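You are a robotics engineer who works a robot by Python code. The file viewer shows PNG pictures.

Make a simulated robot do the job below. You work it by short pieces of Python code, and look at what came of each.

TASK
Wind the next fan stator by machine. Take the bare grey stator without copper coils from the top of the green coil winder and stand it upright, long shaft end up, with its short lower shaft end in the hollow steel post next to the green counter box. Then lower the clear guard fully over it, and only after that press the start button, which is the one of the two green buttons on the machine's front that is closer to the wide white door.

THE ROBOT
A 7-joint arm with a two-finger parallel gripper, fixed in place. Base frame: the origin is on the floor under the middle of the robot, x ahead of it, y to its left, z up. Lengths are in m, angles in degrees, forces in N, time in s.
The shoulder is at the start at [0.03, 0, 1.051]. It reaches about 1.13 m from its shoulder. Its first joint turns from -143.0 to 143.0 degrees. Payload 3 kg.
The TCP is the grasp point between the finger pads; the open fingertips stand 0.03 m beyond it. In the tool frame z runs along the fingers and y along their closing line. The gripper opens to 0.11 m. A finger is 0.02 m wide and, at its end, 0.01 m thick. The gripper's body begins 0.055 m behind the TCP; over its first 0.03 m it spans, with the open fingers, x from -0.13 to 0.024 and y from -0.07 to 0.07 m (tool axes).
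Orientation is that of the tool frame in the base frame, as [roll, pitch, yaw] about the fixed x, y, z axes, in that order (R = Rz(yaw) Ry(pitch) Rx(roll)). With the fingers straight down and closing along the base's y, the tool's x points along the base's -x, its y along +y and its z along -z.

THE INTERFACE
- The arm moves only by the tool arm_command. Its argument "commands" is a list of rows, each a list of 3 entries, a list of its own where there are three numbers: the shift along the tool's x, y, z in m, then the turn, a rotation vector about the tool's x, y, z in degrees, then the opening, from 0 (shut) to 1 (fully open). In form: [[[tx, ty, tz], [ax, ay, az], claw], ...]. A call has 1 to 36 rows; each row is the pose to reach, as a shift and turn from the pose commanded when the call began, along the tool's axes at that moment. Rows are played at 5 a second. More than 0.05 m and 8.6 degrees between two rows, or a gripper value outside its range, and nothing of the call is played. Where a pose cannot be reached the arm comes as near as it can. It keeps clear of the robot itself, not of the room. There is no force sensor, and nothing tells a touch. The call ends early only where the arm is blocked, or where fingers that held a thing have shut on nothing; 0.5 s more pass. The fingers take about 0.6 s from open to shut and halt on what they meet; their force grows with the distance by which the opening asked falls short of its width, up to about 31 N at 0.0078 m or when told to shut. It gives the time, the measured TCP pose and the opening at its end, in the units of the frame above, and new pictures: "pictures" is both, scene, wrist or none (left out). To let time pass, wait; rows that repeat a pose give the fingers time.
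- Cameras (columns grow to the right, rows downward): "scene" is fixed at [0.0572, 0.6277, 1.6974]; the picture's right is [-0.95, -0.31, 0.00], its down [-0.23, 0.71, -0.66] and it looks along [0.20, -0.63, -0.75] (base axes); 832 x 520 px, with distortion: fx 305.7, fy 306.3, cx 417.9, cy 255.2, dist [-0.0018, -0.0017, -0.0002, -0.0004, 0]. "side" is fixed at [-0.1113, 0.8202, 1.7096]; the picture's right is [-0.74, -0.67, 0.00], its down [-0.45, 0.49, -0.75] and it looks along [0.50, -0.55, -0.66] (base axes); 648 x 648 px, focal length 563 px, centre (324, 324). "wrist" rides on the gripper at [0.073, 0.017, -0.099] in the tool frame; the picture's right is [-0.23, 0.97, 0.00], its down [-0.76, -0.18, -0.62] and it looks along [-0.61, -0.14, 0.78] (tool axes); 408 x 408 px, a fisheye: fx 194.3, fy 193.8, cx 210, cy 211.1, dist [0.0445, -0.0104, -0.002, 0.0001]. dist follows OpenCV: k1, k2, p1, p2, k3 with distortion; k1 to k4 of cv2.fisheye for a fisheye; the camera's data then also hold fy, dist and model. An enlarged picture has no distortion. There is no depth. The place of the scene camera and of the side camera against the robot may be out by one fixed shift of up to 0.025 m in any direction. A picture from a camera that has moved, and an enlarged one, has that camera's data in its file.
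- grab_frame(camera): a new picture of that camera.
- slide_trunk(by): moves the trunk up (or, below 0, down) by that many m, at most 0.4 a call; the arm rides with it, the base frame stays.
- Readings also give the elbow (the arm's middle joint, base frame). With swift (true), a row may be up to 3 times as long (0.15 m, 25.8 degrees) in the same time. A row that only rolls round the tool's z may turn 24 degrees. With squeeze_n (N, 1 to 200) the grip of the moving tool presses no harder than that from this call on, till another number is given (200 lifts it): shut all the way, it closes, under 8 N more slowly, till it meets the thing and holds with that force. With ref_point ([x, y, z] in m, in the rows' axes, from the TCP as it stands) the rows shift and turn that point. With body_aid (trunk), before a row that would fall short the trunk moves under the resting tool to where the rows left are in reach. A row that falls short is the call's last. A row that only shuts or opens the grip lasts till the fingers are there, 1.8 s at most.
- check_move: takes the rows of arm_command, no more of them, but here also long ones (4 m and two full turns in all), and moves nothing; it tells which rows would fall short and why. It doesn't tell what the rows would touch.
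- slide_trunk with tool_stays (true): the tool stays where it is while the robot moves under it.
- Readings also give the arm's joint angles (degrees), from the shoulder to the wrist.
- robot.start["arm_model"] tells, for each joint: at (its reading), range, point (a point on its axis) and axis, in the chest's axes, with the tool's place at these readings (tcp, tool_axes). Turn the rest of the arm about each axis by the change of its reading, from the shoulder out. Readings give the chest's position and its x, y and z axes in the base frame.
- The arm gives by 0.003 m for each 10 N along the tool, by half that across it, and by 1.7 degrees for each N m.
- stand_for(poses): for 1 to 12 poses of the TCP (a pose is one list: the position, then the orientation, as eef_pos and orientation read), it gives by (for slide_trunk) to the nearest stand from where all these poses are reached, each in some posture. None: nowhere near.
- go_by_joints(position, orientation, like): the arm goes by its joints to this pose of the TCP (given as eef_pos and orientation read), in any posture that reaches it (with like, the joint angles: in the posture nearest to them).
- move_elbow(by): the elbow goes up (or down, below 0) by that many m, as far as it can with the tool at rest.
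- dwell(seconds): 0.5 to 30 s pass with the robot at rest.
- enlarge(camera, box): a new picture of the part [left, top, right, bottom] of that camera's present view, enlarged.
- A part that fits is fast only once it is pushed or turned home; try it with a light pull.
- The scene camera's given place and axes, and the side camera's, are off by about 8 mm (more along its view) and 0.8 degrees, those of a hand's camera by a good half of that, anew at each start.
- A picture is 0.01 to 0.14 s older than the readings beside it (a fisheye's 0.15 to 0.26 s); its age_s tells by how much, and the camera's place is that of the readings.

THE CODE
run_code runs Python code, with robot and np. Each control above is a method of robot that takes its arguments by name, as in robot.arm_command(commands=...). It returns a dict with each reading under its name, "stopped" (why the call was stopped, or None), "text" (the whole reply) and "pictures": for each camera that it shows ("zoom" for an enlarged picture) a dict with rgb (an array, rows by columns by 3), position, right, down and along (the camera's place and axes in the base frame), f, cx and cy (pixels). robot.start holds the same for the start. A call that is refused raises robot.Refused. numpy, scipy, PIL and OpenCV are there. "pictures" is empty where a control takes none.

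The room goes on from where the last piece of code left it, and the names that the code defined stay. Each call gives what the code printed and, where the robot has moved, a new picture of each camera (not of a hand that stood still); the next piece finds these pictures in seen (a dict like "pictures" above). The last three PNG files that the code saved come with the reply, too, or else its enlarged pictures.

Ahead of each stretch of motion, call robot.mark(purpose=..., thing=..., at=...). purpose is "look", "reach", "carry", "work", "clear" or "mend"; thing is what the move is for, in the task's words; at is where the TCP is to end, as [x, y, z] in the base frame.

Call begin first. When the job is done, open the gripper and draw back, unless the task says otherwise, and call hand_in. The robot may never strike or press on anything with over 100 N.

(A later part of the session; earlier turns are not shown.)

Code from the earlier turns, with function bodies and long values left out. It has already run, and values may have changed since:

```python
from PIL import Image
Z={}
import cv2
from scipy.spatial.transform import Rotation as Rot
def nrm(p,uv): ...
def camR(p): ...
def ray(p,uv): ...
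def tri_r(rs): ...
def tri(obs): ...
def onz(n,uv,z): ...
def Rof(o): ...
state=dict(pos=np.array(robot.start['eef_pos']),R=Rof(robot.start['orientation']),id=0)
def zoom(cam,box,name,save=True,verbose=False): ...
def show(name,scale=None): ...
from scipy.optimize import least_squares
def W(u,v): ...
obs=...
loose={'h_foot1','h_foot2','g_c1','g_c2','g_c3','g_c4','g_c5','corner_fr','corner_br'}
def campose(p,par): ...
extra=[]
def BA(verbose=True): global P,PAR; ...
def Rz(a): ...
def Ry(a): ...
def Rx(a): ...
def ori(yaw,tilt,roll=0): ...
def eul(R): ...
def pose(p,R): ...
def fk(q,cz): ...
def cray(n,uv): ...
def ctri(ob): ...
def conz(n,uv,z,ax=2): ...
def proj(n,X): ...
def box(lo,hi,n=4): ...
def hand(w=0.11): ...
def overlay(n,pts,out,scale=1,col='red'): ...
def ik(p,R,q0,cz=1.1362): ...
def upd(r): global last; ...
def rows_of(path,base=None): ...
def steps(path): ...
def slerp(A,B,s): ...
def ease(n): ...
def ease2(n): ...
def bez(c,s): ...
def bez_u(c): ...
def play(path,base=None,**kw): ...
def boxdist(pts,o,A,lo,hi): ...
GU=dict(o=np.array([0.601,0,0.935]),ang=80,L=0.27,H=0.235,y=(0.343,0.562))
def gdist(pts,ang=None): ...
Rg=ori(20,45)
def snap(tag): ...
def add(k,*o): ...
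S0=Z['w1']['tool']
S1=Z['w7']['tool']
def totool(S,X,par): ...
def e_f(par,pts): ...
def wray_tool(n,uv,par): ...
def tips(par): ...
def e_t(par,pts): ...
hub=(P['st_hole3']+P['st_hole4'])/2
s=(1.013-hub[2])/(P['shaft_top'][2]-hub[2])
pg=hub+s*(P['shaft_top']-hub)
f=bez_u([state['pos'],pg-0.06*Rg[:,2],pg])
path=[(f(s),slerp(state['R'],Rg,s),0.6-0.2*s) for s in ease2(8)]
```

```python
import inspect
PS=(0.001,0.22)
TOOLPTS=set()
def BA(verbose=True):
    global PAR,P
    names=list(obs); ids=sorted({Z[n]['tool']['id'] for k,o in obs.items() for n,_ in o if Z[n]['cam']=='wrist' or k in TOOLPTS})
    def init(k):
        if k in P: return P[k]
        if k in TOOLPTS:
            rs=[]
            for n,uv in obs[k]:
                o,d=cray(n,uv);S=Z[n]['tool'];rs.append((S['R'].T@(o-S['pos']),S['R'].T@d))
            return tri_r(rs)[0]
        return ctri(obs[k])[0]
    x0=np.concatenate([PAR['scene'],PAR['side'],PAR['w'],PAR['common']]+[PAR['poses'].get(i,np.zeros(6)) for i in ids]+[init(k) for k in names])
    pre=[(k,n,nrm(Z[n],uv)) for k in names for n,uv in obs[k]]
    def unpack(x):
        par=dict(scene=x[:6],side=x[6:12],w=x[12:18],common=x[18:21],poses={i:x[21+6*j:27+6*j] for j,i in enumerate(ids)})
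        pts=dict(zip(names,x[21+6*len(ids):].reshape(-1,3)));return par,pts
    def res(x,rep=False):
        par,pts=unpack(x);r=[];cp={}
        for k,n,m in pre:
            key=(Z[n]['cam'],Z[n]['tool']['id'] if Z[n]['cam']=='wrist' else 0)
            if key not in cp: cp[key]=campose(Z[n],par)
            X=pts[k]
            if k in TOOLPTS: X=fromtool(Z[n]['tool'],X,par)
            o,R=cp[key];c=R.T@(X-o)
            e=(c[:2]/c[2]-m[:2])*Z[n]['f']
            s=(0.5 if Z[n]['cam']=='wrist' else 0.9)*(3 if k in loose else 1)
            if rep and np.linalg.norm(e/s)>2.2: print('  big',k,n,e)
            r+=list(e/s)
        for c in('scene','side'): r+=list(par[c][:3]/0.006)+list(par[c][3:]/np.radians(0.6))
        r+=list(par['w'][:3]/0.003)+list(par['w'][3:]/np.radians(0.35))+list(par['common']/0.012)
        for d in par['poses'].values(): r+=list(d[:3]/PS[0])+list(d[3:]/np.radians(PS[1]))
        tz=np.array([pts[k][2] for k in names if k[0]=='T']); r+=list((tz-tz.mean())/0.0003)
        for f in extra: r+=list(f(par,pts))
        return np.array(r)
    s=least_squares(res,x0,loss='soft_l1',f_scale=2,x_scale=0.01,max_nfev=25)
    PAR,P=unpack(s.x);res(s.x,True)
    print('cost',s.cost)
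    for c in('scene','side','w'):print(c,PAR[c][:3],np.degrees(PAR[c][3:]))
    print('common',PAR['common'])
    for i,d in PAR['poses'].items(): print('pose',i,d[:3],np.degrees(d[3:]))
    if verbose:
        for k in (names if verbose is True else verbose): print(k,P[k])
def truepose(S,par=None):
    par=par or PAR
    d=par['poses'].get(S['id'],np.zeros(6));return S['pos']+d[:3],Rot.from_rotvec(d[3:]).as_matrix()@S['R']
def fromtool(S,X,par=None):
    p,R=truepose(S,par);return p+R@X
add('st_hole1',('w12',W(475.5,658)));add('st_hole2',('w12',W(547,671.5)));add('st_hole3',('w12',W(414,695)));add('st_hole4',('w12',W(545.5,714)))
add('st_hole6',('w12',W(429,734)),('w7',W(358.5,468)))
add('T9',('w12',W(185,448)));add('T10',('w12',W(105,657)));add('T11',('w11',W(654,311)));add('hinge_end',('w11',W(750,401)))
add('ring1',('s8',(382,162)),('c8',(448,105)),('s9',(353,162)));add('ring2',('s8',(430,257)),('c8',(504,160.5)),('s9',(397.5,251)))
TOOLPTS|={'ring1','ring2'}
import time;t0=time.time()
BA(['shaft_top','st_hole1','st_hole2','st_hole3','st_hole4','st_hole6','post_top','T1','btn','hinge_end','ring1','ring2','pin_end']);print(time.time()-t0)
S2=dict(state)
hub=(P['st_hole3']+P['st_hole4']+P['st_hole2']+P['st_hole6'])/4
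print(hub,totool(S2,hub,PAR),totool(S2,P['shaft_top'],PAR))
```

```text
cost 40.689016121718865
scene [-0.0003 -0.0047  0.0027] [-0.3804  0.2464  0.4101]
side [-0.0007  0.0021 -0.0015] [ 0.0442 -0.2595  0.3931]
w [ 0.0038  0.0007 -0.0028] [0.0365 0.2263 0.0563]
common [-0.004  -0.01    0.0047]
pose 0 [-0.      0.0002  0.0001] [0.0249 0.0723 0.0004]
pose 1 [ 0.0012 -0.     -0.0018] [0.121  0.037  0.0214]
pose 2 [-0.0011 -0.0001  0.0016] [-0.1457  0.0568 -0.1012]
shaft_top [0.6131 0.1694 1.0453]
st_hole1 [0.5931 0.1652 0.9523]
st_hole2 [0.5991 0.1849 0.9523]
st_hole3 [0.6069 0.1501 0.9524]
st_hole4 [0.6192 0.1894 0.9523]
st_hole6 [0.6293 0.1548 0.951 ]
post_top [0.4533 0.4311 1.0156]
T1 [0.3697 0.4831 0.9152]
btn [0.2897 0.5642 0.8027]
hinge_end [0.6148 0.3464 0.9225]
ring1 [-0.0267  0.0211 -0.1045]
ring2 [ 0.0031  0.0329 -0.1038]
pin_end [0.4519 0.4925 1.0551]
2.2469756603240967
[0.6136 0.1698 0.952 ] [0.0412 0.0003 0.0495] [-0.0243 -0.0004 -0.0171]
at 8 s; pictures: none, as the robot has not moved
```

```python
robot.mark(purpose='reach',thing='bare grey stator',at=[float(a) for a in pg])
r=robot.arm_command(commands=[[[0,0,0],[0,0,0],g] for g in (0.22,0.0)]);upd(r)
zoom('wrist',[110,45,285,220],'w13')
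GU.update(o=np.array([0.6148,0,0.9225]),ang=79.5,L=0.28,H=0.24,y=(0.343,0.565))
bot_t=totool(S2,np.array([hub[0]-0.0003,hub[1],P['T1'][2]]),PAR);print('bottom in tool',bot_t)
Rp=ori(45,45)
ph=P['post_top']+[0,-0.002,0.016]-Rp@bot_t;print(ph)
p0,Rb=truepose(S2)
f=bez_u([p0,p0+[0,0,0.12],(0.50,0.19,1.17),(0.445,0.30,1.15),ph])
path=[(f(s),slerp(Rb,Rp,np.clip((s-0.08)/0.85,0,1)),0) for s in ease2(20)]
th=np.linspace(0,2*np.pi,24)
def disc(p,R): 
    b=p+R@bot_t;return np.array([b+[0.056*np.cos(t),0.056*np.sin(t),h] for t in th for h in(0.02,0.038)])
for p,R,g in path: print(p,round(gdist(hand(0.014)@R.T+p),3),round(gdist(disc(p,R)),3))
print(steps(path),robot.check_move(commands=rows_of(path,(p0,Rb)))['text'])
```

```text
{'t': 9.3, 'eef_pos': [0.6091, 0.1681, 1.0146], 'orientation': [-179.9, 45.0, -160.3], 'grip_width': 0.0143, 'joint angles': [-8.4, 11.5, -22.8, 32.3, -21.5, -13.1, 55.1], 'elbow': [0.3334, 0.1857, 1.3805], 'chest position': [-0.0005, 0.0003, 1.1353]}
bottom in tool [0.0673 0.0006 0.0753]
[0.4497 0.4247 1.1324]
[0.6081 0.1679 1.0216] 0.118 0.117
[0.6075 0.1681 1.0317] 0.118 0.117
[0.6055 0.1686 1.0457] 0.117 0.117
[0.6011 0.1699 1.0629] 0.116 0.115
[0.5932 0.1726 1.082 ] 0.115 0.112
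[0.581  0.1779 1.1012] 0.115 0.107
[0.5645 0.1867 1.1185] 0.116 0.099
[0.5453 0.1996 1.1323] 0.112 0.09
[0.5253 0.2168 1.1418] 0.1 0.079
[0.5064 0.2374 1.1472] 0.091 0.071
[0.4899 0.2606 1.1494] 0.088 0.064
[0.4765 0.2852 1.1492] 0.085 0.06
[0.4662 0.3101 1.1474] 0.079 0.061
[0.4588 0.3344 1.1449] 0.081 0.066
[0.454  0.3571 1.142 ] 0.086 0.071
[0.4512 0.3776 1.1392] 0.086 0.074
[0.4499 0.3952 1.1367] 0.081 0.076
[0.4495 0.4093 1.1346] 0.081 0.077
[0.4496 0.4193 1.1332] 0.081 0.077
[0.4497 0.4247 1.1324] 0.081 0.077
(np.float64(0.028533990343015292), np.float64(2.1240564745844708)) every row is in reach
at 9 s; pictures: scene, wrist, side, w13.png
```

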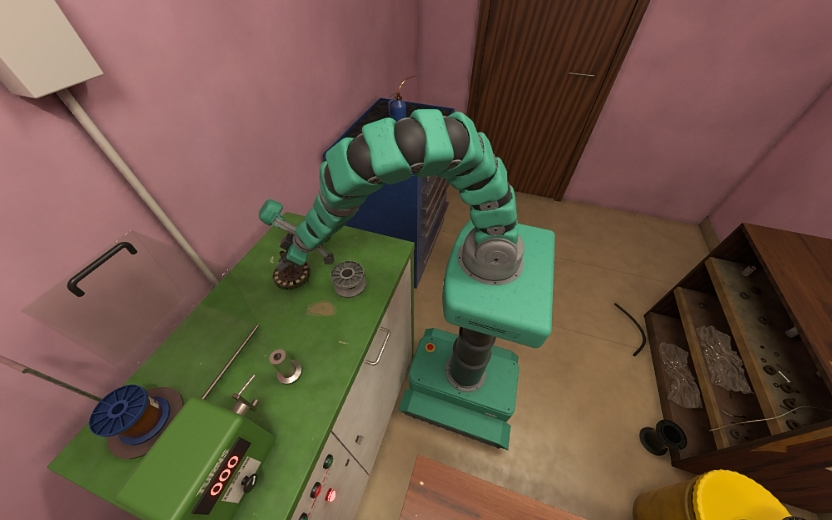

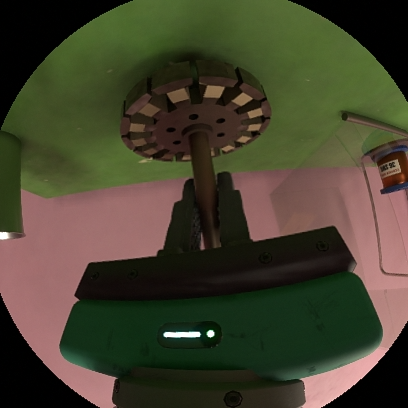

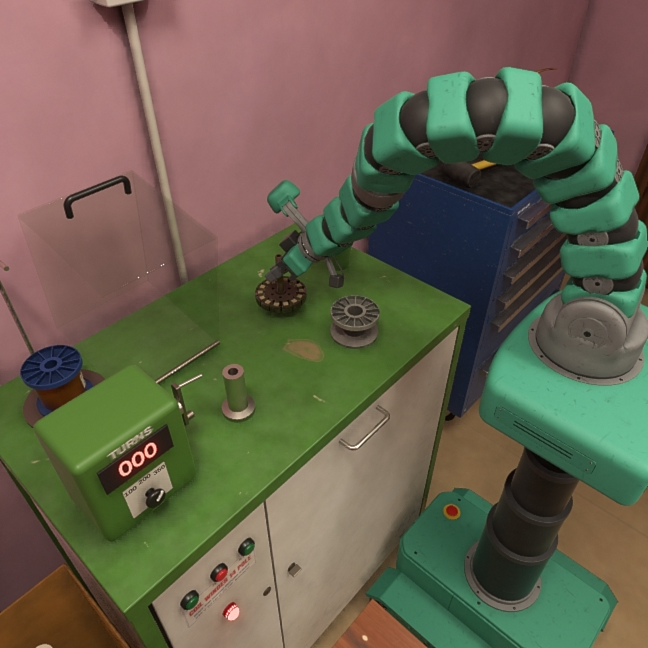

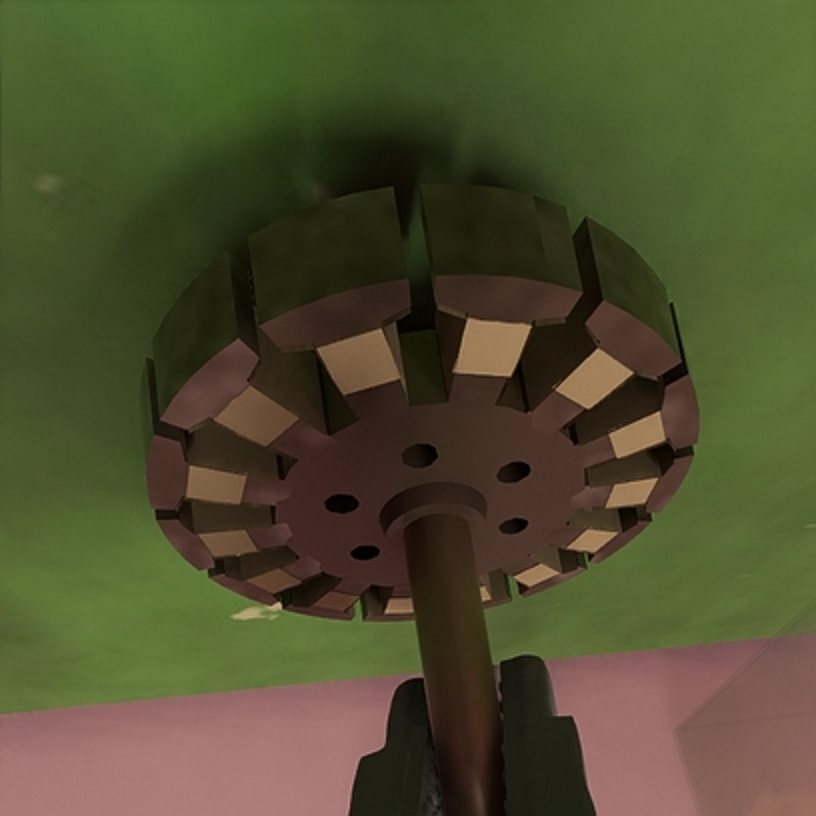

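```python
ph=P['post_top']+[0,-0.003,0.020]-Rp@bot_t
f=bez_u([p0,p0+[0,0,0.12],(0.50,0.19,1.175),(0.445,0.30,1.16),ph])
path=[(f(s),slerp(Rb,Rp,np.clip((s-0.08)/0.85,0,1)),0) for s in ease2(20)]
robot.mark(purpose='carry',thing='bare grey stator',at=[float(a) for a in P['post_top']+[0,0,-0.02]-Rp@bot_t])
r=play(path,(p0,Rb));snap('3');print(ph)
zoom('wrist',[110,45,285,220],'w14')
zoom('side',[170,290,300,425],'s10')
zoom('scene',[205,295,343,390],'c10')
```

```text
{'t': 13.8, 'eef_pos': [0.4513, 0.4221, 1.1353], 'orientation': [-179.9, 45.2, -134.9], 'grip_width': 0.0143, 'joint angles': [-40.7, 6.7, -12.8, 31.6, -42.7, -6.6, 61.7], 'elbow': [0.1907, 0.2522, 1.4853], 'chest position': [0.0001, 0.0011, 1.1338]}
[0.4497 0.4237 1.1364]
at 14 s; pictures: scene, wrist, side, w14.png, s10.png, c10.png
```

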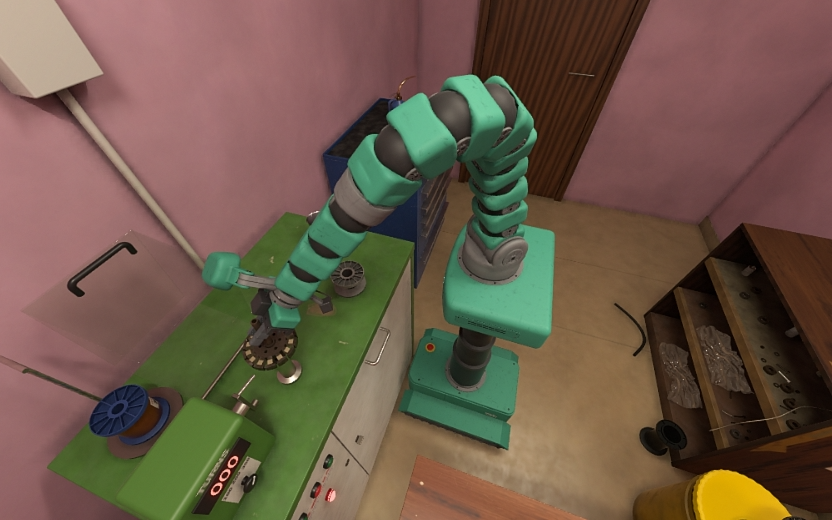

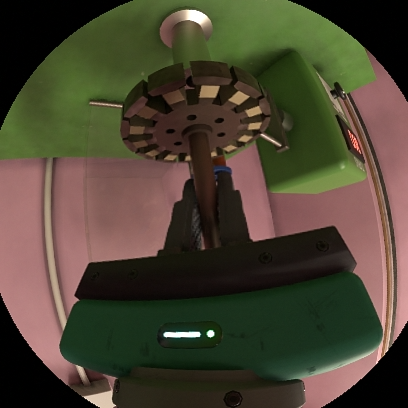

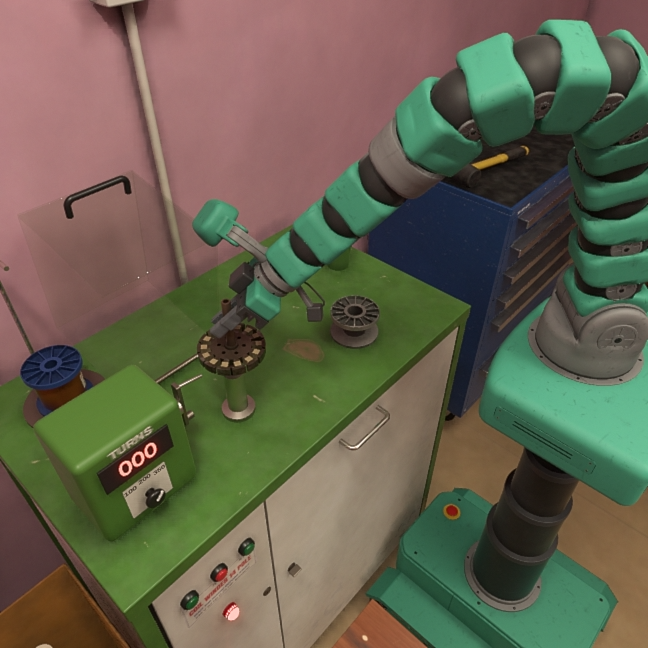

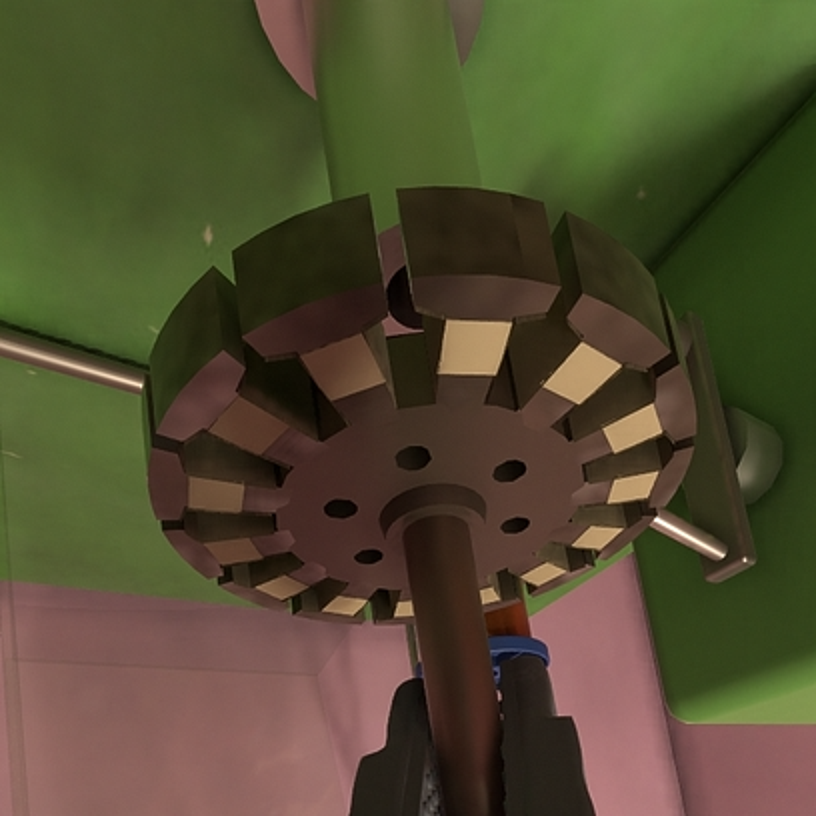

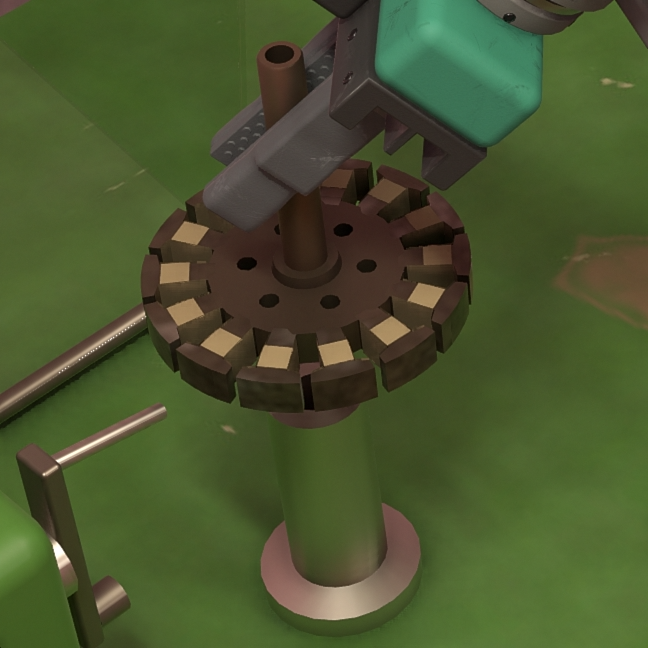

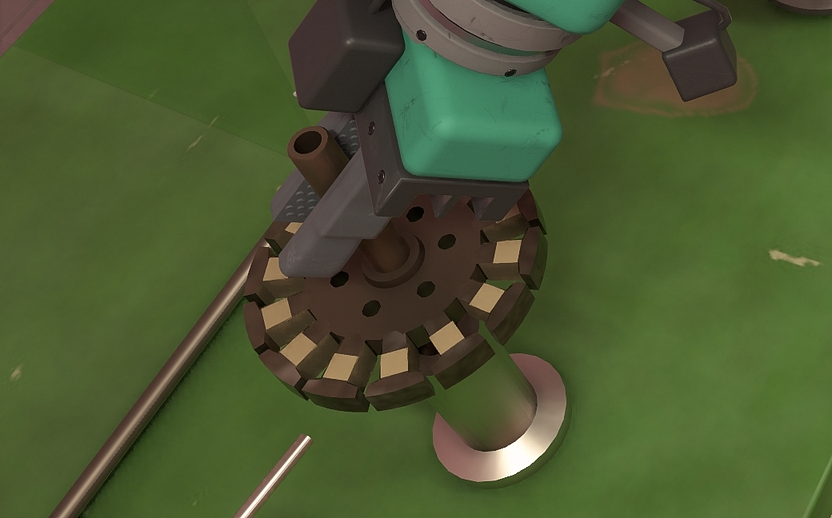

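```python
S3=dict(state)
add('H1',('w14',W(413,458)),('s10',(366,266)),('c10',(446.5,242)))
add('H2',('w14',W(510,470)),('s10',(330,302)),('c10',(426,289)))
add('H3',('w14',W(340.5,508)),('s10',(343,230)),('c10',(415,214)))
add('H4',('w14',W(514,524)),('s10',(269,301)),('c10',(372,308.5)))
add('H5',('s10',(247,263.5)),('c10',(340,279)))
add('Htop',('s10',(280,53.5)),('c10',(308,142)))
add('ring1',('c10',(422,35)));add('ring2',('c10',(510,72)),('s10',(509,17)))
add('T2',('w14',W(208,236)),('s10',(228,429)))
add('T12',('w14',W(641,192)),('w3',W(571,261)),('c2',(420,469)))
add('pin_root',('w14',W(725,553)),('w3',W(641,527)),('c2',(324,364)),('s3',(146,281)));loose.add('pin_root')
def e_h(par,pts):
    c=(pts['H3']+pts['H4'])/2;c0=(pts['st_hole3']+pts['st_hole4'])/2
    return [(np.linalg.norm(pts['Htop']-c)-np.linalg.norm(pts['shaft_top']-c0))/0.0002]+list(((pts['H1']+pts['H5'])/2-c)/0.0002)
extra[:]=[e_f,e_t,e_h]
BA(['H1','H2','H3','H4','H5','Htop','post_top','pin_end','T1','shaft_top'])
c=(P['H3']+P['H4']+P['H1']+P['H5'])/4;ax=P['Htop']-c;ax/=np.linalg.norm(ax)
L=P['shaft_top'][2]-P['T1'][2];bot=P['Htop']-L*ax
print('axis',ax,'centre',c,'bottom',bot,'to post',P['post_top']-bot)
zoom('wrist',[135,0,245,110],'w15')
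def circ(c,r,n=60): 
    t=np.linspace(0,2*np.pi,n,endpoint=False);return np.array(c)+r*np.stack([np.cos(t),np.sin(t),0*t],1)
pt=P['post_top']
for uv in((361,212),(467,202),(387.5,209),(440,205)): print(np.linalg.norm(conz('s3',uv,pt[2])-pt))
pts=np.vstack([circ(pt,0.0187),circ(pt,0.0092,30),circ([pt[0],pt[1],P['T1'][2]+0.01],0.031)])
overlay('w15',pts,'o1.png',2);overlay('s3',pts,'o2.png',1)
```

```text
cost 47.9997228388945
scene [-0.0001 -0.0048  0.003 ] [-0.3569  0.268   0.3831]
side [-0.0008  0.0021 -0.0015] [ 0.0622 -0.2651  0.3696]
w [ 0.0042  0.0009 -0.003 ] [0.0901 0.1638 0.0794]
common [-0.0037 -0.0102  0.0056]
pose 0 [ 0.0001 -0.0001  0.0004] [0.0994 0.1097 0.012 ]
pose 1 [ 0.001  -0.     -0.0011] [ 0.1473 -0.0381  0.05  ]
pose 2 [-0.0011 -0.0001  0.0025] [-0.147  -0.0596 -0.0961]
pose 4 [ 0.0001  0.0003 -0.0011] [-0.1035  0.1113 -0.1166]
H1 [0.4395 0.4113 1.0732]
H2 [0.435  0.4312 1.0733]
H3 [0.4589 0.4049 1.0734]
H4 [0.4505 0.4448 1.0733]
H5 [0.47   0.4385 1.0735]
Htop [0.4536 0.4233 1.1664]
post_top [0.4533 0.431  1.0163]
pin_end [0.452  0.4923 1.0559]
T1 [0.3697 0.483  0.9161]
shaft_top [0.6129 0.1693 1.0462]
axis [-0.0124 -0.0168  0.9998] centre [0.4547 0.4249 1.0734] bottom [0.4552 0.4255 1.0363] to post [-0.0019  0.0055 -0.02  ]
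0.017772118835589917
0.018303197312957716
0.008777042907052744
0.009094122424676427
at 14 s; pictures: w15.png, o1.png, o2.png
```

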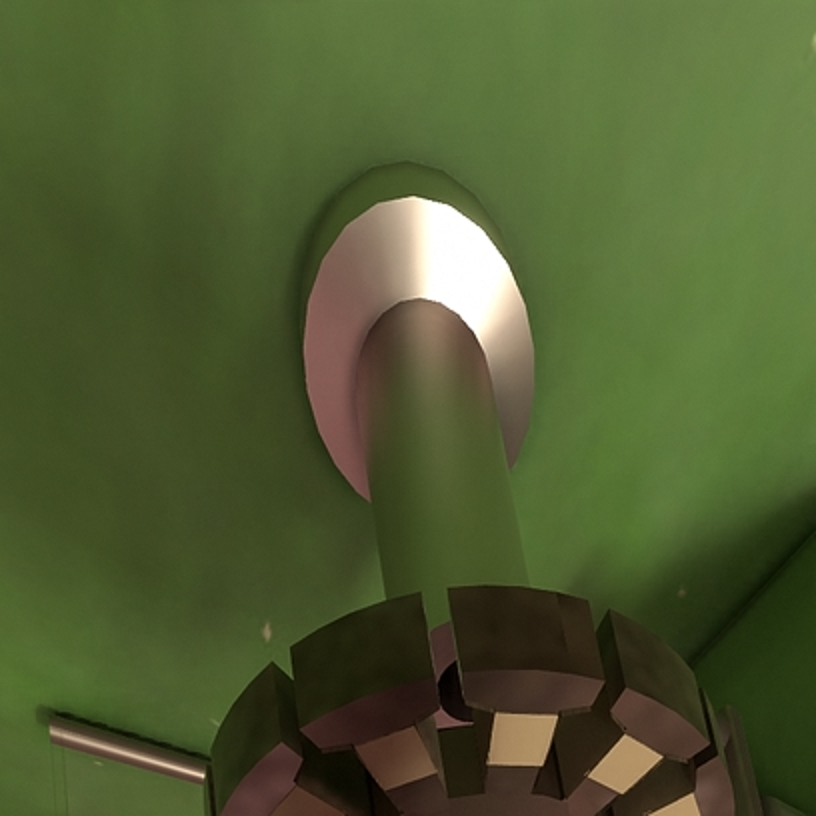

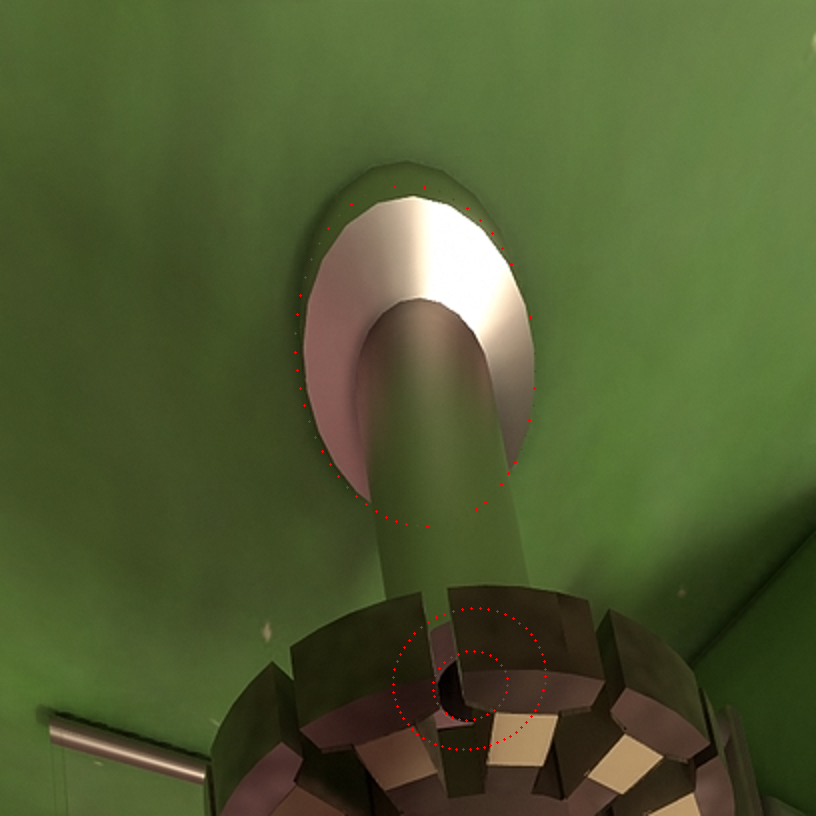

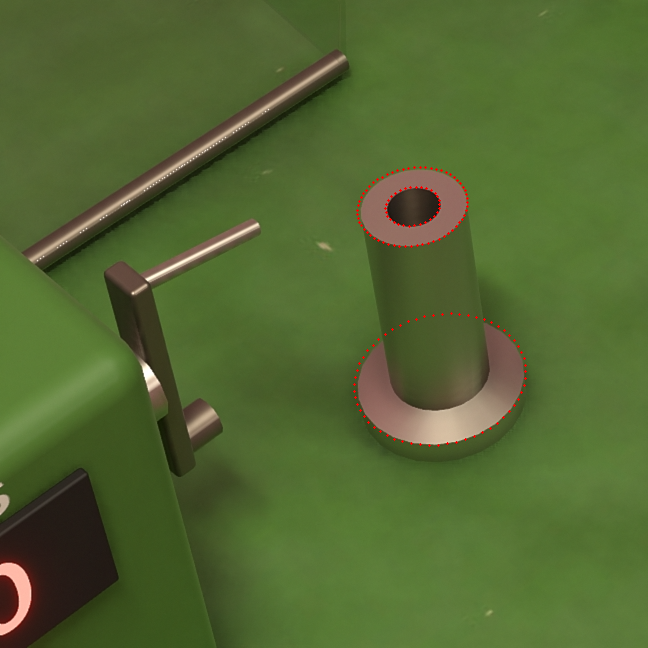

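```python
zoom('wrist',[163,35,231,103],'w16')
im=Z['w16']['rgb'].astype(float);im=np.clip(255*(im/255)**0.6,0,255).astype(np.uint8)
Image.fromarray(im).resize((816,816),Image.BICUBIC).save('w16.png')
def circ3(c,a,r,n=70):
    u=np.cross(a,[0,1,0]);u/=np.linalg.norm(u);v=np.cross(a,u);t=np.linspace(0,2*np.pi,n,endpoint=False)
    return c+r*(np.outer(np.cos(t),u)+np.outer(np.sin(t),v))
pts=np.vstack([circ3(c,ax,0.055),circ3(c-0.018*ax,ax,0.055)])
overlay('w14',pts,'o1.png',2);overlay('s10',pts,'o2.png',1)
```

```text
at 14 s; pictures: w16.png, o1.png, o2.png
```

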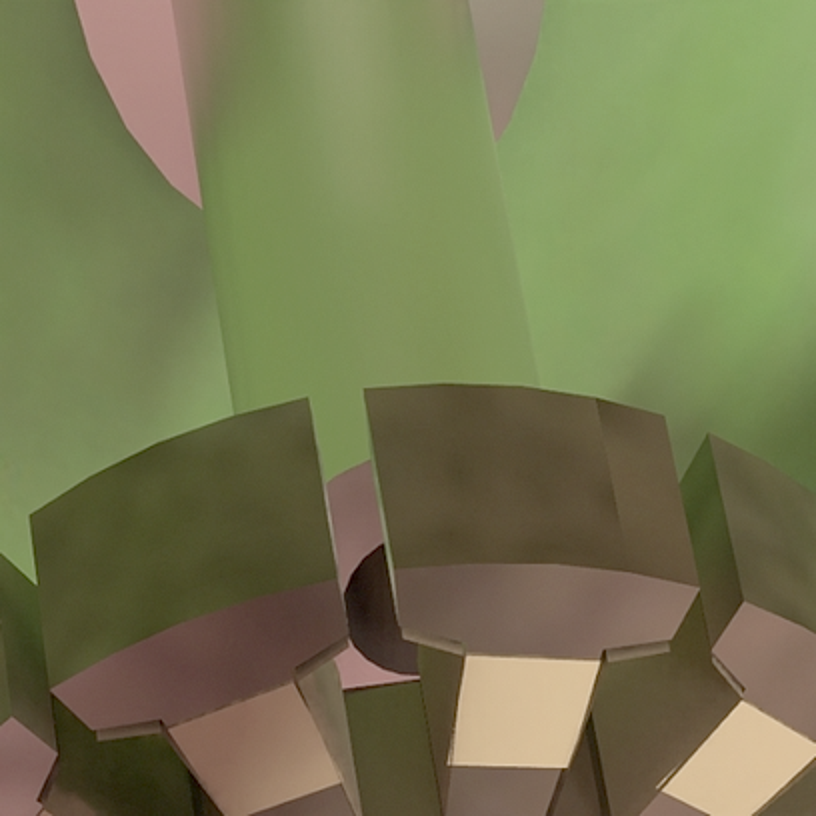

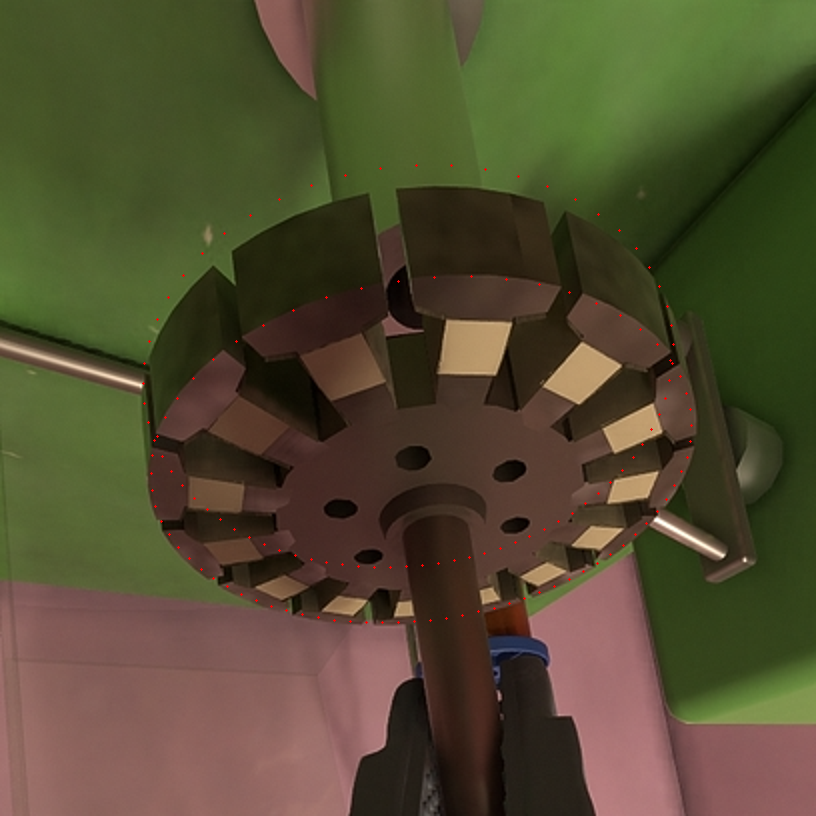

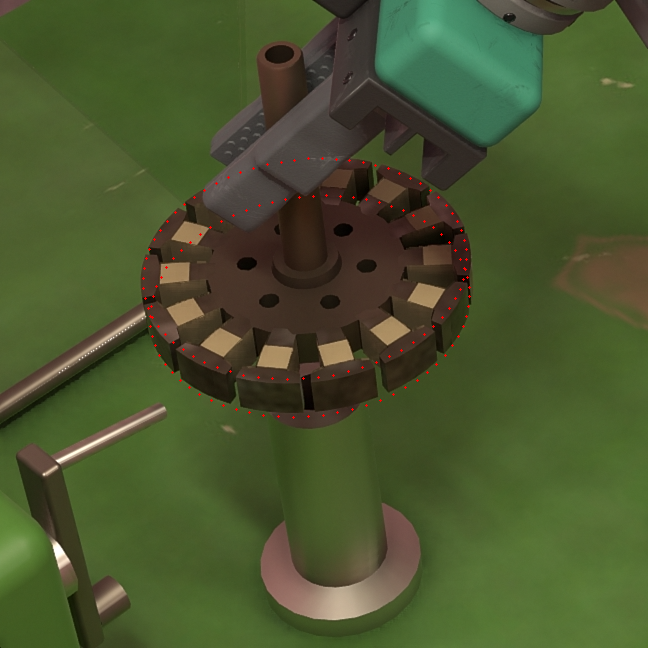

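```python
edge=[(nrm(Z['w16'],W(*uv)),r) for uv,r in (((383,545),0.009),((358,566),0.009),((344,602),0.009),((356,648),0.009),((385,669),0.009),((416,674),0.009),((329,483),0.018),((370,461),0.018))]
sil=[nrm(Z['w16'],W(*uv)) for uv in((234,412),(540,386),(202,208),(496,140))]
def e_p(par,pts):
    o,R=campose(Z['w16'],par);pt=pts['post_top'];out=[]
    for m,r in edge:
        d=R@m;X=o+d*(pt[2]-o[2])/d[2];out.append((np.linalg.norm(X-pt)-r)/0.00015)
    for m in sil:
        d=(R@m)[:2];d=d/np.linalg.norm(d);v=(pt-o)[:2];out.append((abs(d[0]*v[1]-d[1]*v[0])-0.018)/0.0003)
    return out
extra[:]=[e_f,e_t,e_h,e_p]
BA(['H1','H2','H3','H4','H5','Htop','post_top','pin_end','T1','shaft_top'])
print(np.array(e_p(PAR,P)))
c=(P['H3']+P['H4']+P['H1']+P['H5'])/4;ax=P['Htop']-c;ax/=np.linalg.norm(ax)
L=P['shaft_top'][2]-P['T1'][2];bot=P['Htop']-L*ax
print('axis',ax,'centre',c,'bottom',bot,'to post',P['post_top']-bot)
```

```text
cost 51.59522957361226
scene [ 0.     -0.0049  0.0031] [-0.3294  0.2426  0.3741]
side [-0.001   0.0023 -0.0016] [ 0.0818 -0.3035  0.3613]
w [ 0.0045  0.0009 -0.0028] [0.0645 0.0605 0.0794]
common [-0.0041 -0.0098  0.0057]
pose 0 [-0.0002  0.      0.0004] [0.1106 0.1732 0.007 ]
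pose 1 [ 0.0011 -0.0001 -0.0012] [ 0.1656 -0.0529  0.0538]
pose 2 [-0.0009 -0.      0.0025] [-0.1204 -0.1109 -0.0845]
pose 4 [ 0.0001  0.0002 -0.0011] [-0.0997  0.0822 -0.1233]
H1 [0.44   0.4114 1.0727]
H2 [0.4354 0.4314 1.0729]
H3 [0.4594 0.405  1.0729]
H4 [0.451  0.4451 1.0729]
H5 [0.4705 0.4387 1.0732]
Htop [0.4541 0.4234 1.166 ]
post_top [0.4534 0.4316 1.0167]
pin_end [0.4523 0.4927 1.0558]
T1 [0.37   0.4835 0.9159]
shaft_top [0.6134 0.1694 1.046 ]
[ 0.0655  0.5841 -0.0292  0.4489 -0.2248 -1.041  -1.0727 -1.2046 -0.1353 -0.2661  0.2924  0.4752]
axis [-0.0122 -0.0176  0.9998] centre [0.4552 0.4251 1.0729] bottom [0.4557 0.4257 1.036 ] to post [-0.0023  0.0059 -0.0193]
at 14 s; pictures: none, as the robot has not moved
```

```python
p0,Rb=truepose(S3)
bot_t=Rb.T@(bot-p0);c_t=Rb.T@(c-p0)
Rc=Rot.from_rotvec(0.75*np.cross(ax,[0,0,1])).as_matrix()@Rb
pt=P['post_top'].copy()
path=[]
for s,h in((0.4,0.018),(0.8,0.015),(1,0.011),(1,0.007),(1,0.003),(1,-0.001),(1,-0.005),(1,-0.008)):
    R=slerp(Rb,Rc,s);b=bot+(pt-bot)*s;b[2]=pt[2]+h;path.append((b-R@bot_t,R,0))
robot.mark(purpose='carry',thing='bare grey stator',at=[float(a) for a in pt+[0,0,-0.02]-Rc@bot_t])
r=play(path,(p0,Rb));print(path[-1][0],eul(Rc))
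zoom('wrist',[110,45,285,220],'w17')
zoom('side',[170,290,300,425],'s11')
zoom('scene',[205,295,343,390],'c11')
```

```text
{'t': 15.6, 'eef_pos': [0.449, 0.4313, 1.1158], 'orientation': [-179.7, 45.1, -134.8], 'grip_width': 0.0143, 'joint angles': [-41.1, 7.5, -15.4, 31.6, -38.4, -7.5, 62.3], 'elbow': [0.1872, 0.2695, 1.4677], 'chest position': [0.0001, -0.0005, 1.1356]}
[0.45   0.4295 1.107 ] [-179.6521608031282, 44.16528302276583, -134.84905647841535]
at 16 s; pictures: scene, wrist, side, w17.png, s11.png, c11.png
```

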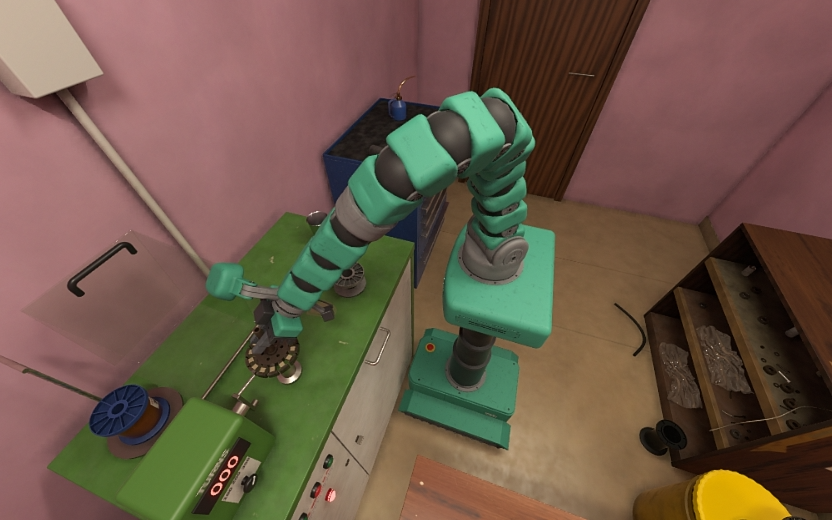

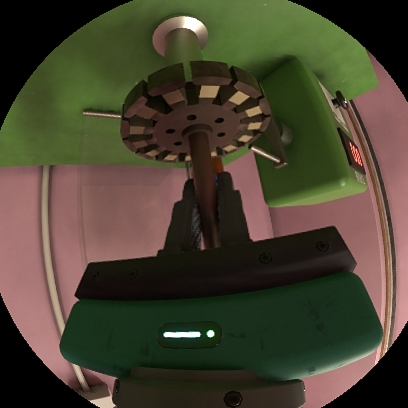

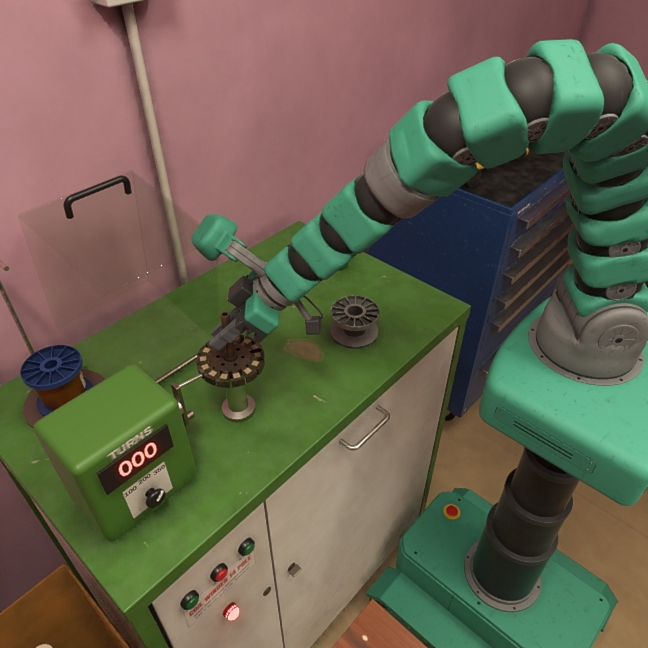

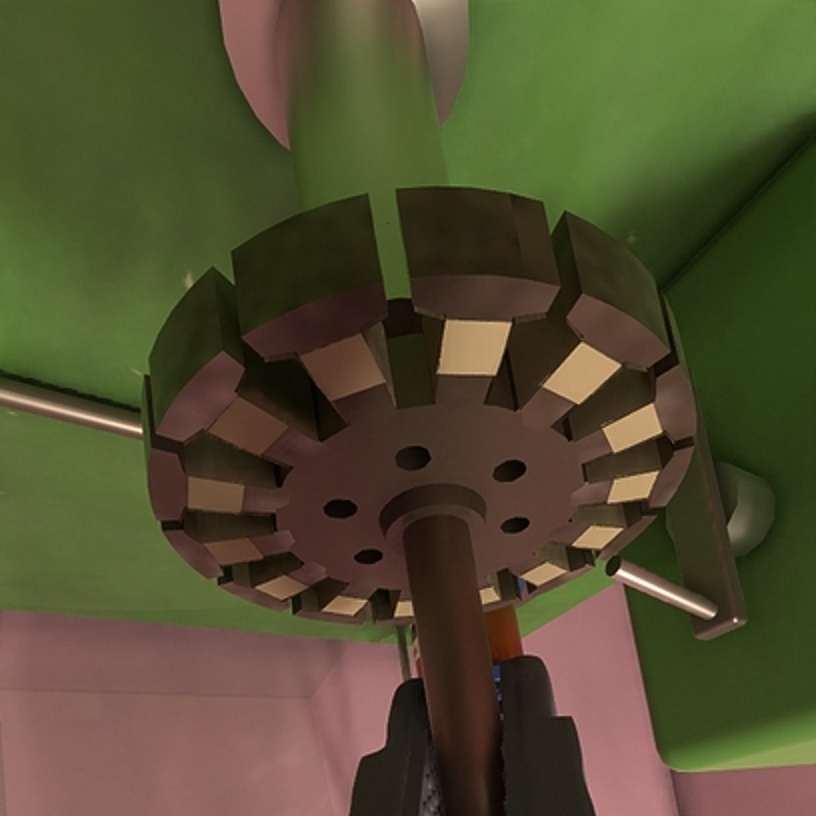

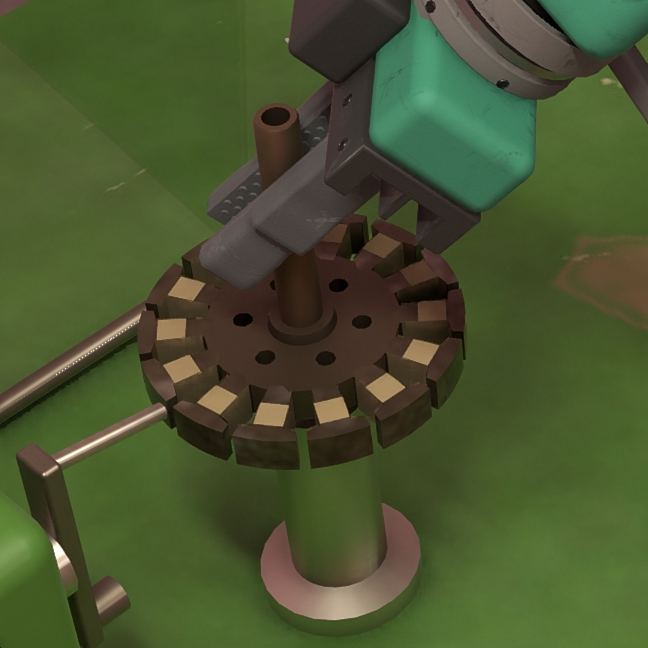

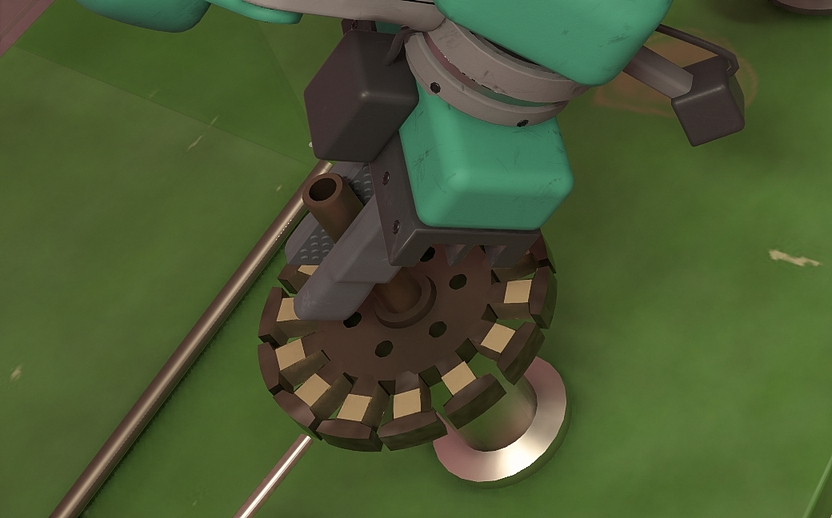

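```python
S4=dict(state)
add('J1',('w17',W(413,458)),('s11',(361,322)),('c11',(457.5,282)))
add('J2',('w17',W(510,470)),('s11',(326,358)),('c11',(437.5,329)))
add('J3',('w17',W(340.5,508)),('s11',(338,285.5)))
add('J4',('w17',W(514,524)),('s11',(265,357.5)),('c11',(383.5,348.5)))
add('J5',('s11',(243,319.5)),('c11',(352.5,319.5)))
add('Jtop',('s11',(276,115.5)),('c11',(322,189)))
add('ring1',('c11',(435,87.5)),('s11',(430,7)));add('ring2',('c11',(522.5,123)),('s11',(502,83.5)))
add('T12',('w17',W(631,238)))
add('pin_end',('w17',W(613,567)))
add('pin_root',('w17',W(716,612)))
sil2=[nrm(Z['w17'],W(*uv)) for uv in((289,149),(439,124),(300,208),(448,185))]
def e_j(par,pts):
    c=(pts['J3']+pts['J4'])/2;c0=(pts['st_hole3']+pts['st_hole4'])/2
    out=[(np.linalg.norm(pts['Jtop']-c)-np.linalg.norm(pts['shaft_top']-c0))/0.0002]+list(((pts['J1']+pts['J5'])/2-c)/0.0002)
    o,R=campose(Z['w17'],par);pt=pts['post_top']
    for m in sil2:
        d=(R@m)[:2];d=d/np.linalg.norm(d);v=(pt-o)[:2];out.append((abs(d[0]*v[1]-d[1]*v[0])-0.018)/0.0003)
    return out
extra[:]=[e_f,e_t,e_h,e_p,e_j]
BA(['J1','J2','J3','J4','J5','Jtop','post_top','pin_end','T1','shaft_top'])
print(np.array(e_j(PAR,P)))
L=P['shaft_top'][2]-P['T1'][2]
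for K in 'HJ':
    c=(P[K+'3']+P[K+'4']+P[K+'1']+P[K+'5'])/4;ax=P[K+'top']-c;ax/=np.linalg.norm(ax)
    bot=P[K+'top']-L*ax
    print(K,'axis',ax,'centre',c,'bottom',bot,'to post',P['post_top']-bot, 'pin gap',np.linalg.norm((P['pin_end']-c)[:2])-0.055)
for S in(S3,S4): print(truepose(S)[0],eul(truepose(S)[1]))
```

```text
cost 58.95259413903683
scene [-0.0001 -0.0049  0.003 ] [-0.3293  0.2391  0.3595]
side [-0.0009  0.0024 -0.0015] [ 0.0826 -0.2952  0.343 ]
w [ 0.0046  0.0009 -0.0029] [0.0648 0.0589 0.0726]
common [-0.0041 -0.0096  0.006 ]
pose 0 [-0.0002  0.0001  0.0006] [ 0.1176  0.1798 -0.0079]
pose 1 [ 0.0012 -0.     -0.001 ] [0.1718 0.0002 0.0425]
pose 2 [-0.0008  0.      0.0026] [-0.1013 -0.0323 -0.0865]
pose 4 [ 0.0005  0.0004 -0.0012] [-0.0827  0.1361 -0.1014]
pose 5 [-0.0004 -0.0004 -0.0002] [ 0.0093 -0.2269  0.0072]
J1 [0.4369 0.4191 1.0531]
J2 [0.4321 0.439  1.0536]
J3 [0.4565 0.4127 1.0534]
J4 [0.4477 0.4529 1.0537]
J5 [0.4673 0.4465 1.054 ]
Jtop [0.4508 0.4313 1.1467]
post_top [0.4534 0.4317 1.0168]
pin_end [0.4526 0.4927 1.0556]
T1 [0.3699 0.4836 0.9161]
shaft_top [0.6133 0.1694 1.0462]
[ 0.1391  0.0016  0.0369  0.0339  1.4715  0.5364 -0.6016 -0.767 ]
H axis [-0.0132 -0.017   0.9998] centre [0.4553 0.4251 1.073 ] bottom [0.4558 0.4258 1.036 ] to post [-0.0024  0.0059 -0.0193] pin gap 0.012638818961896052
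J axis [-0.0144 -0.0162  0.9998] centre [0.4521 0.4328 1.0536] bottom [0.4526 0.4334 1.0166] to post [ 0.0008 -0.0017  0.0002] pin gap 0.004948178300464526
[0.4518 0.4225 1.1341] [-179.95372314987097, 45.045306932629785, -135.0394572272934]
[0.4486 0.4309 1.1156] [-179.4806271549254, 45.266265483685345, -134.63713543935256]
at 16 s; pictures: none, as the robot has not moved
```

```python
def wmove(ds,g,**kw):
    p0,Rb=state['pos'],state['R']
    gs=g if hasattr(g,'__len__') else [g]*len(ds)
    return play([(p0+np.array(d),Rb,gg) for d,gg in zip(ds,gs)],**kw)
robot.mark(purpose='mend',thing='bare grey stator',at=[0.4498,0.4296,1.1165])
r=wmove([(0,0,0.005),(0,0,0.009),(0.0004,-0.0009,0.009),(0.0008,-0.0017,0.009)],0)
def centroid(p,uv,rad=14):
    g=p['rgb'].astype(float).sum(2);u,v=uv
    for _ in range(4):
        i0,j0=int(v)-rad,int(u)-rad;w=g[i0:i0+2*rad+1,j0:j0+2*rad+1]
        yy,xx=np.mgrid[i0:i0+2*rad+1,j0:j0+2*rad+1]+.5
        m=(w<(np.percentile(w,8)+np.percentile(w,70))/2)&((xx-u)**2+(yy-v)**2<rad**2);u,v=xx[m].mean(),yy[m].mean()
    return u,v
def track(n0,uv,n1,rad=22,srch=70):
    a=Z[n0]['rgb'];b=Z[n1]['rgb'];u,v=int(uv[0]),int(uv[1])
    T=a[v-rad:v+rad,u-rad:u+rad];i0,j0=max(v-rad-srch,0),max(u-rad-srch,0)
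    M=cv2.matchTemplate(b[i0:v+rad+srch,j0:u+rad+srch],T,cv2.TM_CCOEFF_NORMED)
    i,j=np.unravel_index(M.argmax(),M.shape)
    sub=lambda l,c,r:(l-r)/(2*(l-2*c+r))
    return (uv[0]+j0+j+sub(*M[i,j-1:j+2])-(u-rad),uv[1]+i0+i+sub(*M[i-1:i+2,j])-(v-rad)),M.max()
cJ=c.copy();botJ=bot.copy();topJ=P['Jtop'].copy()
def measure(tag):
    w,s,cn='w'+tag,'s'+tag,'c'+tag
    zoom('wrist',[110,45,285,220],w);zoom('side',[170,290,300,425],s);zoom('scene',[205,295,343,390],cn)
    ob=[]
    for X,rad in((cJ,45),(topJ,22)):
        for n0,n1 in(('s11',s),('c11',cn)):
            uv0=proj(n0,X)[0];uv,q=track(n0,uv0,n1,rad);ob.append((n0,X,np.array(uv)));print(n1,np.array(uv)-uv0,round(q,2))
    wob=[]
    for k,rad in(('pin_end',7),('T12',7),('pin_root',12)):
        uv0=proj('w17',P[k])[0];uv,q=track('w17',uv0,w,rad,45);print(k,np.array(uv)-uv0,round(q,2))
        if q>0.8:wob.append((P[k],np.array(uv)))
    def f(x):
        dR=Rot.from_rotvec(x[3:]).as_matrix();r=[]
        for n,X,uv in ob:r+=list(proj(n,cJ+x[:3]+dR@(X-cJ))[0]-uv)
        for X,uv in wob:r+=list(proj('w17',cJ+dR.T@(X-cJ-x[:3]))[0]-uv)
        return np.array(r+list(x[3:]/0.01))
    so=least_squares(f,np.zeros(6),x_scale=0.001);x=so.x;dR=Rot.from_rotvec(x[3:]).as_matrix()
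    b=cJ+x[:3]+dR@(botJ-cJ);print('res',so.fun.round(1));print('bottom',b,'to post',P['post_top']-b,'axis',dR@(topJ-cJ)/np.linalg.norm(topJ-cJ));return b
b=measure('18')
```

```text
{'t': 16.6, 'eef_pos': [0.4481, 0.4307, 1.1171], 'orientation': [-179.6, 44.1, -134.6], 'grip_width': 0.0143, 'joint angles': [-41.4, 7.4, -14.0, 31.4, -40.2, -6.8, 61.8], 'elbow': [0.1879, 0.2649, 1.4759], 'chest position': [0.0013, 0.0001, 1.1343]}
s18 [ 4.3686 -2.4589] 0.96
c18 [ 3.2292 -3.6713] 0.95
s18 [ 1.902  -2.3567] 0.99
c18 [ 1.8468 -2.9319] 0.98
pin_end [1.6186 2.179 ] 0.93
T12 [1.8652 6.8477] 0.8
pin_root [1.2306 2.578 ] 0.96
res [ 0.5  0.1  0.3 -0.5  0.1  0.5 -0.6  0.1  0.4  0.2 -0.5 -1.  -0.1  0.1 -0.9  0.6  0.7]
bottom [0.4523 0.431  1.0163] to post [0.0011 0.0007 0.0004] axis [-0.008  -0.007   0.9999]
at 17 s; pictures: scene, wrist, side, w18.png, s18.png, c18.png
```

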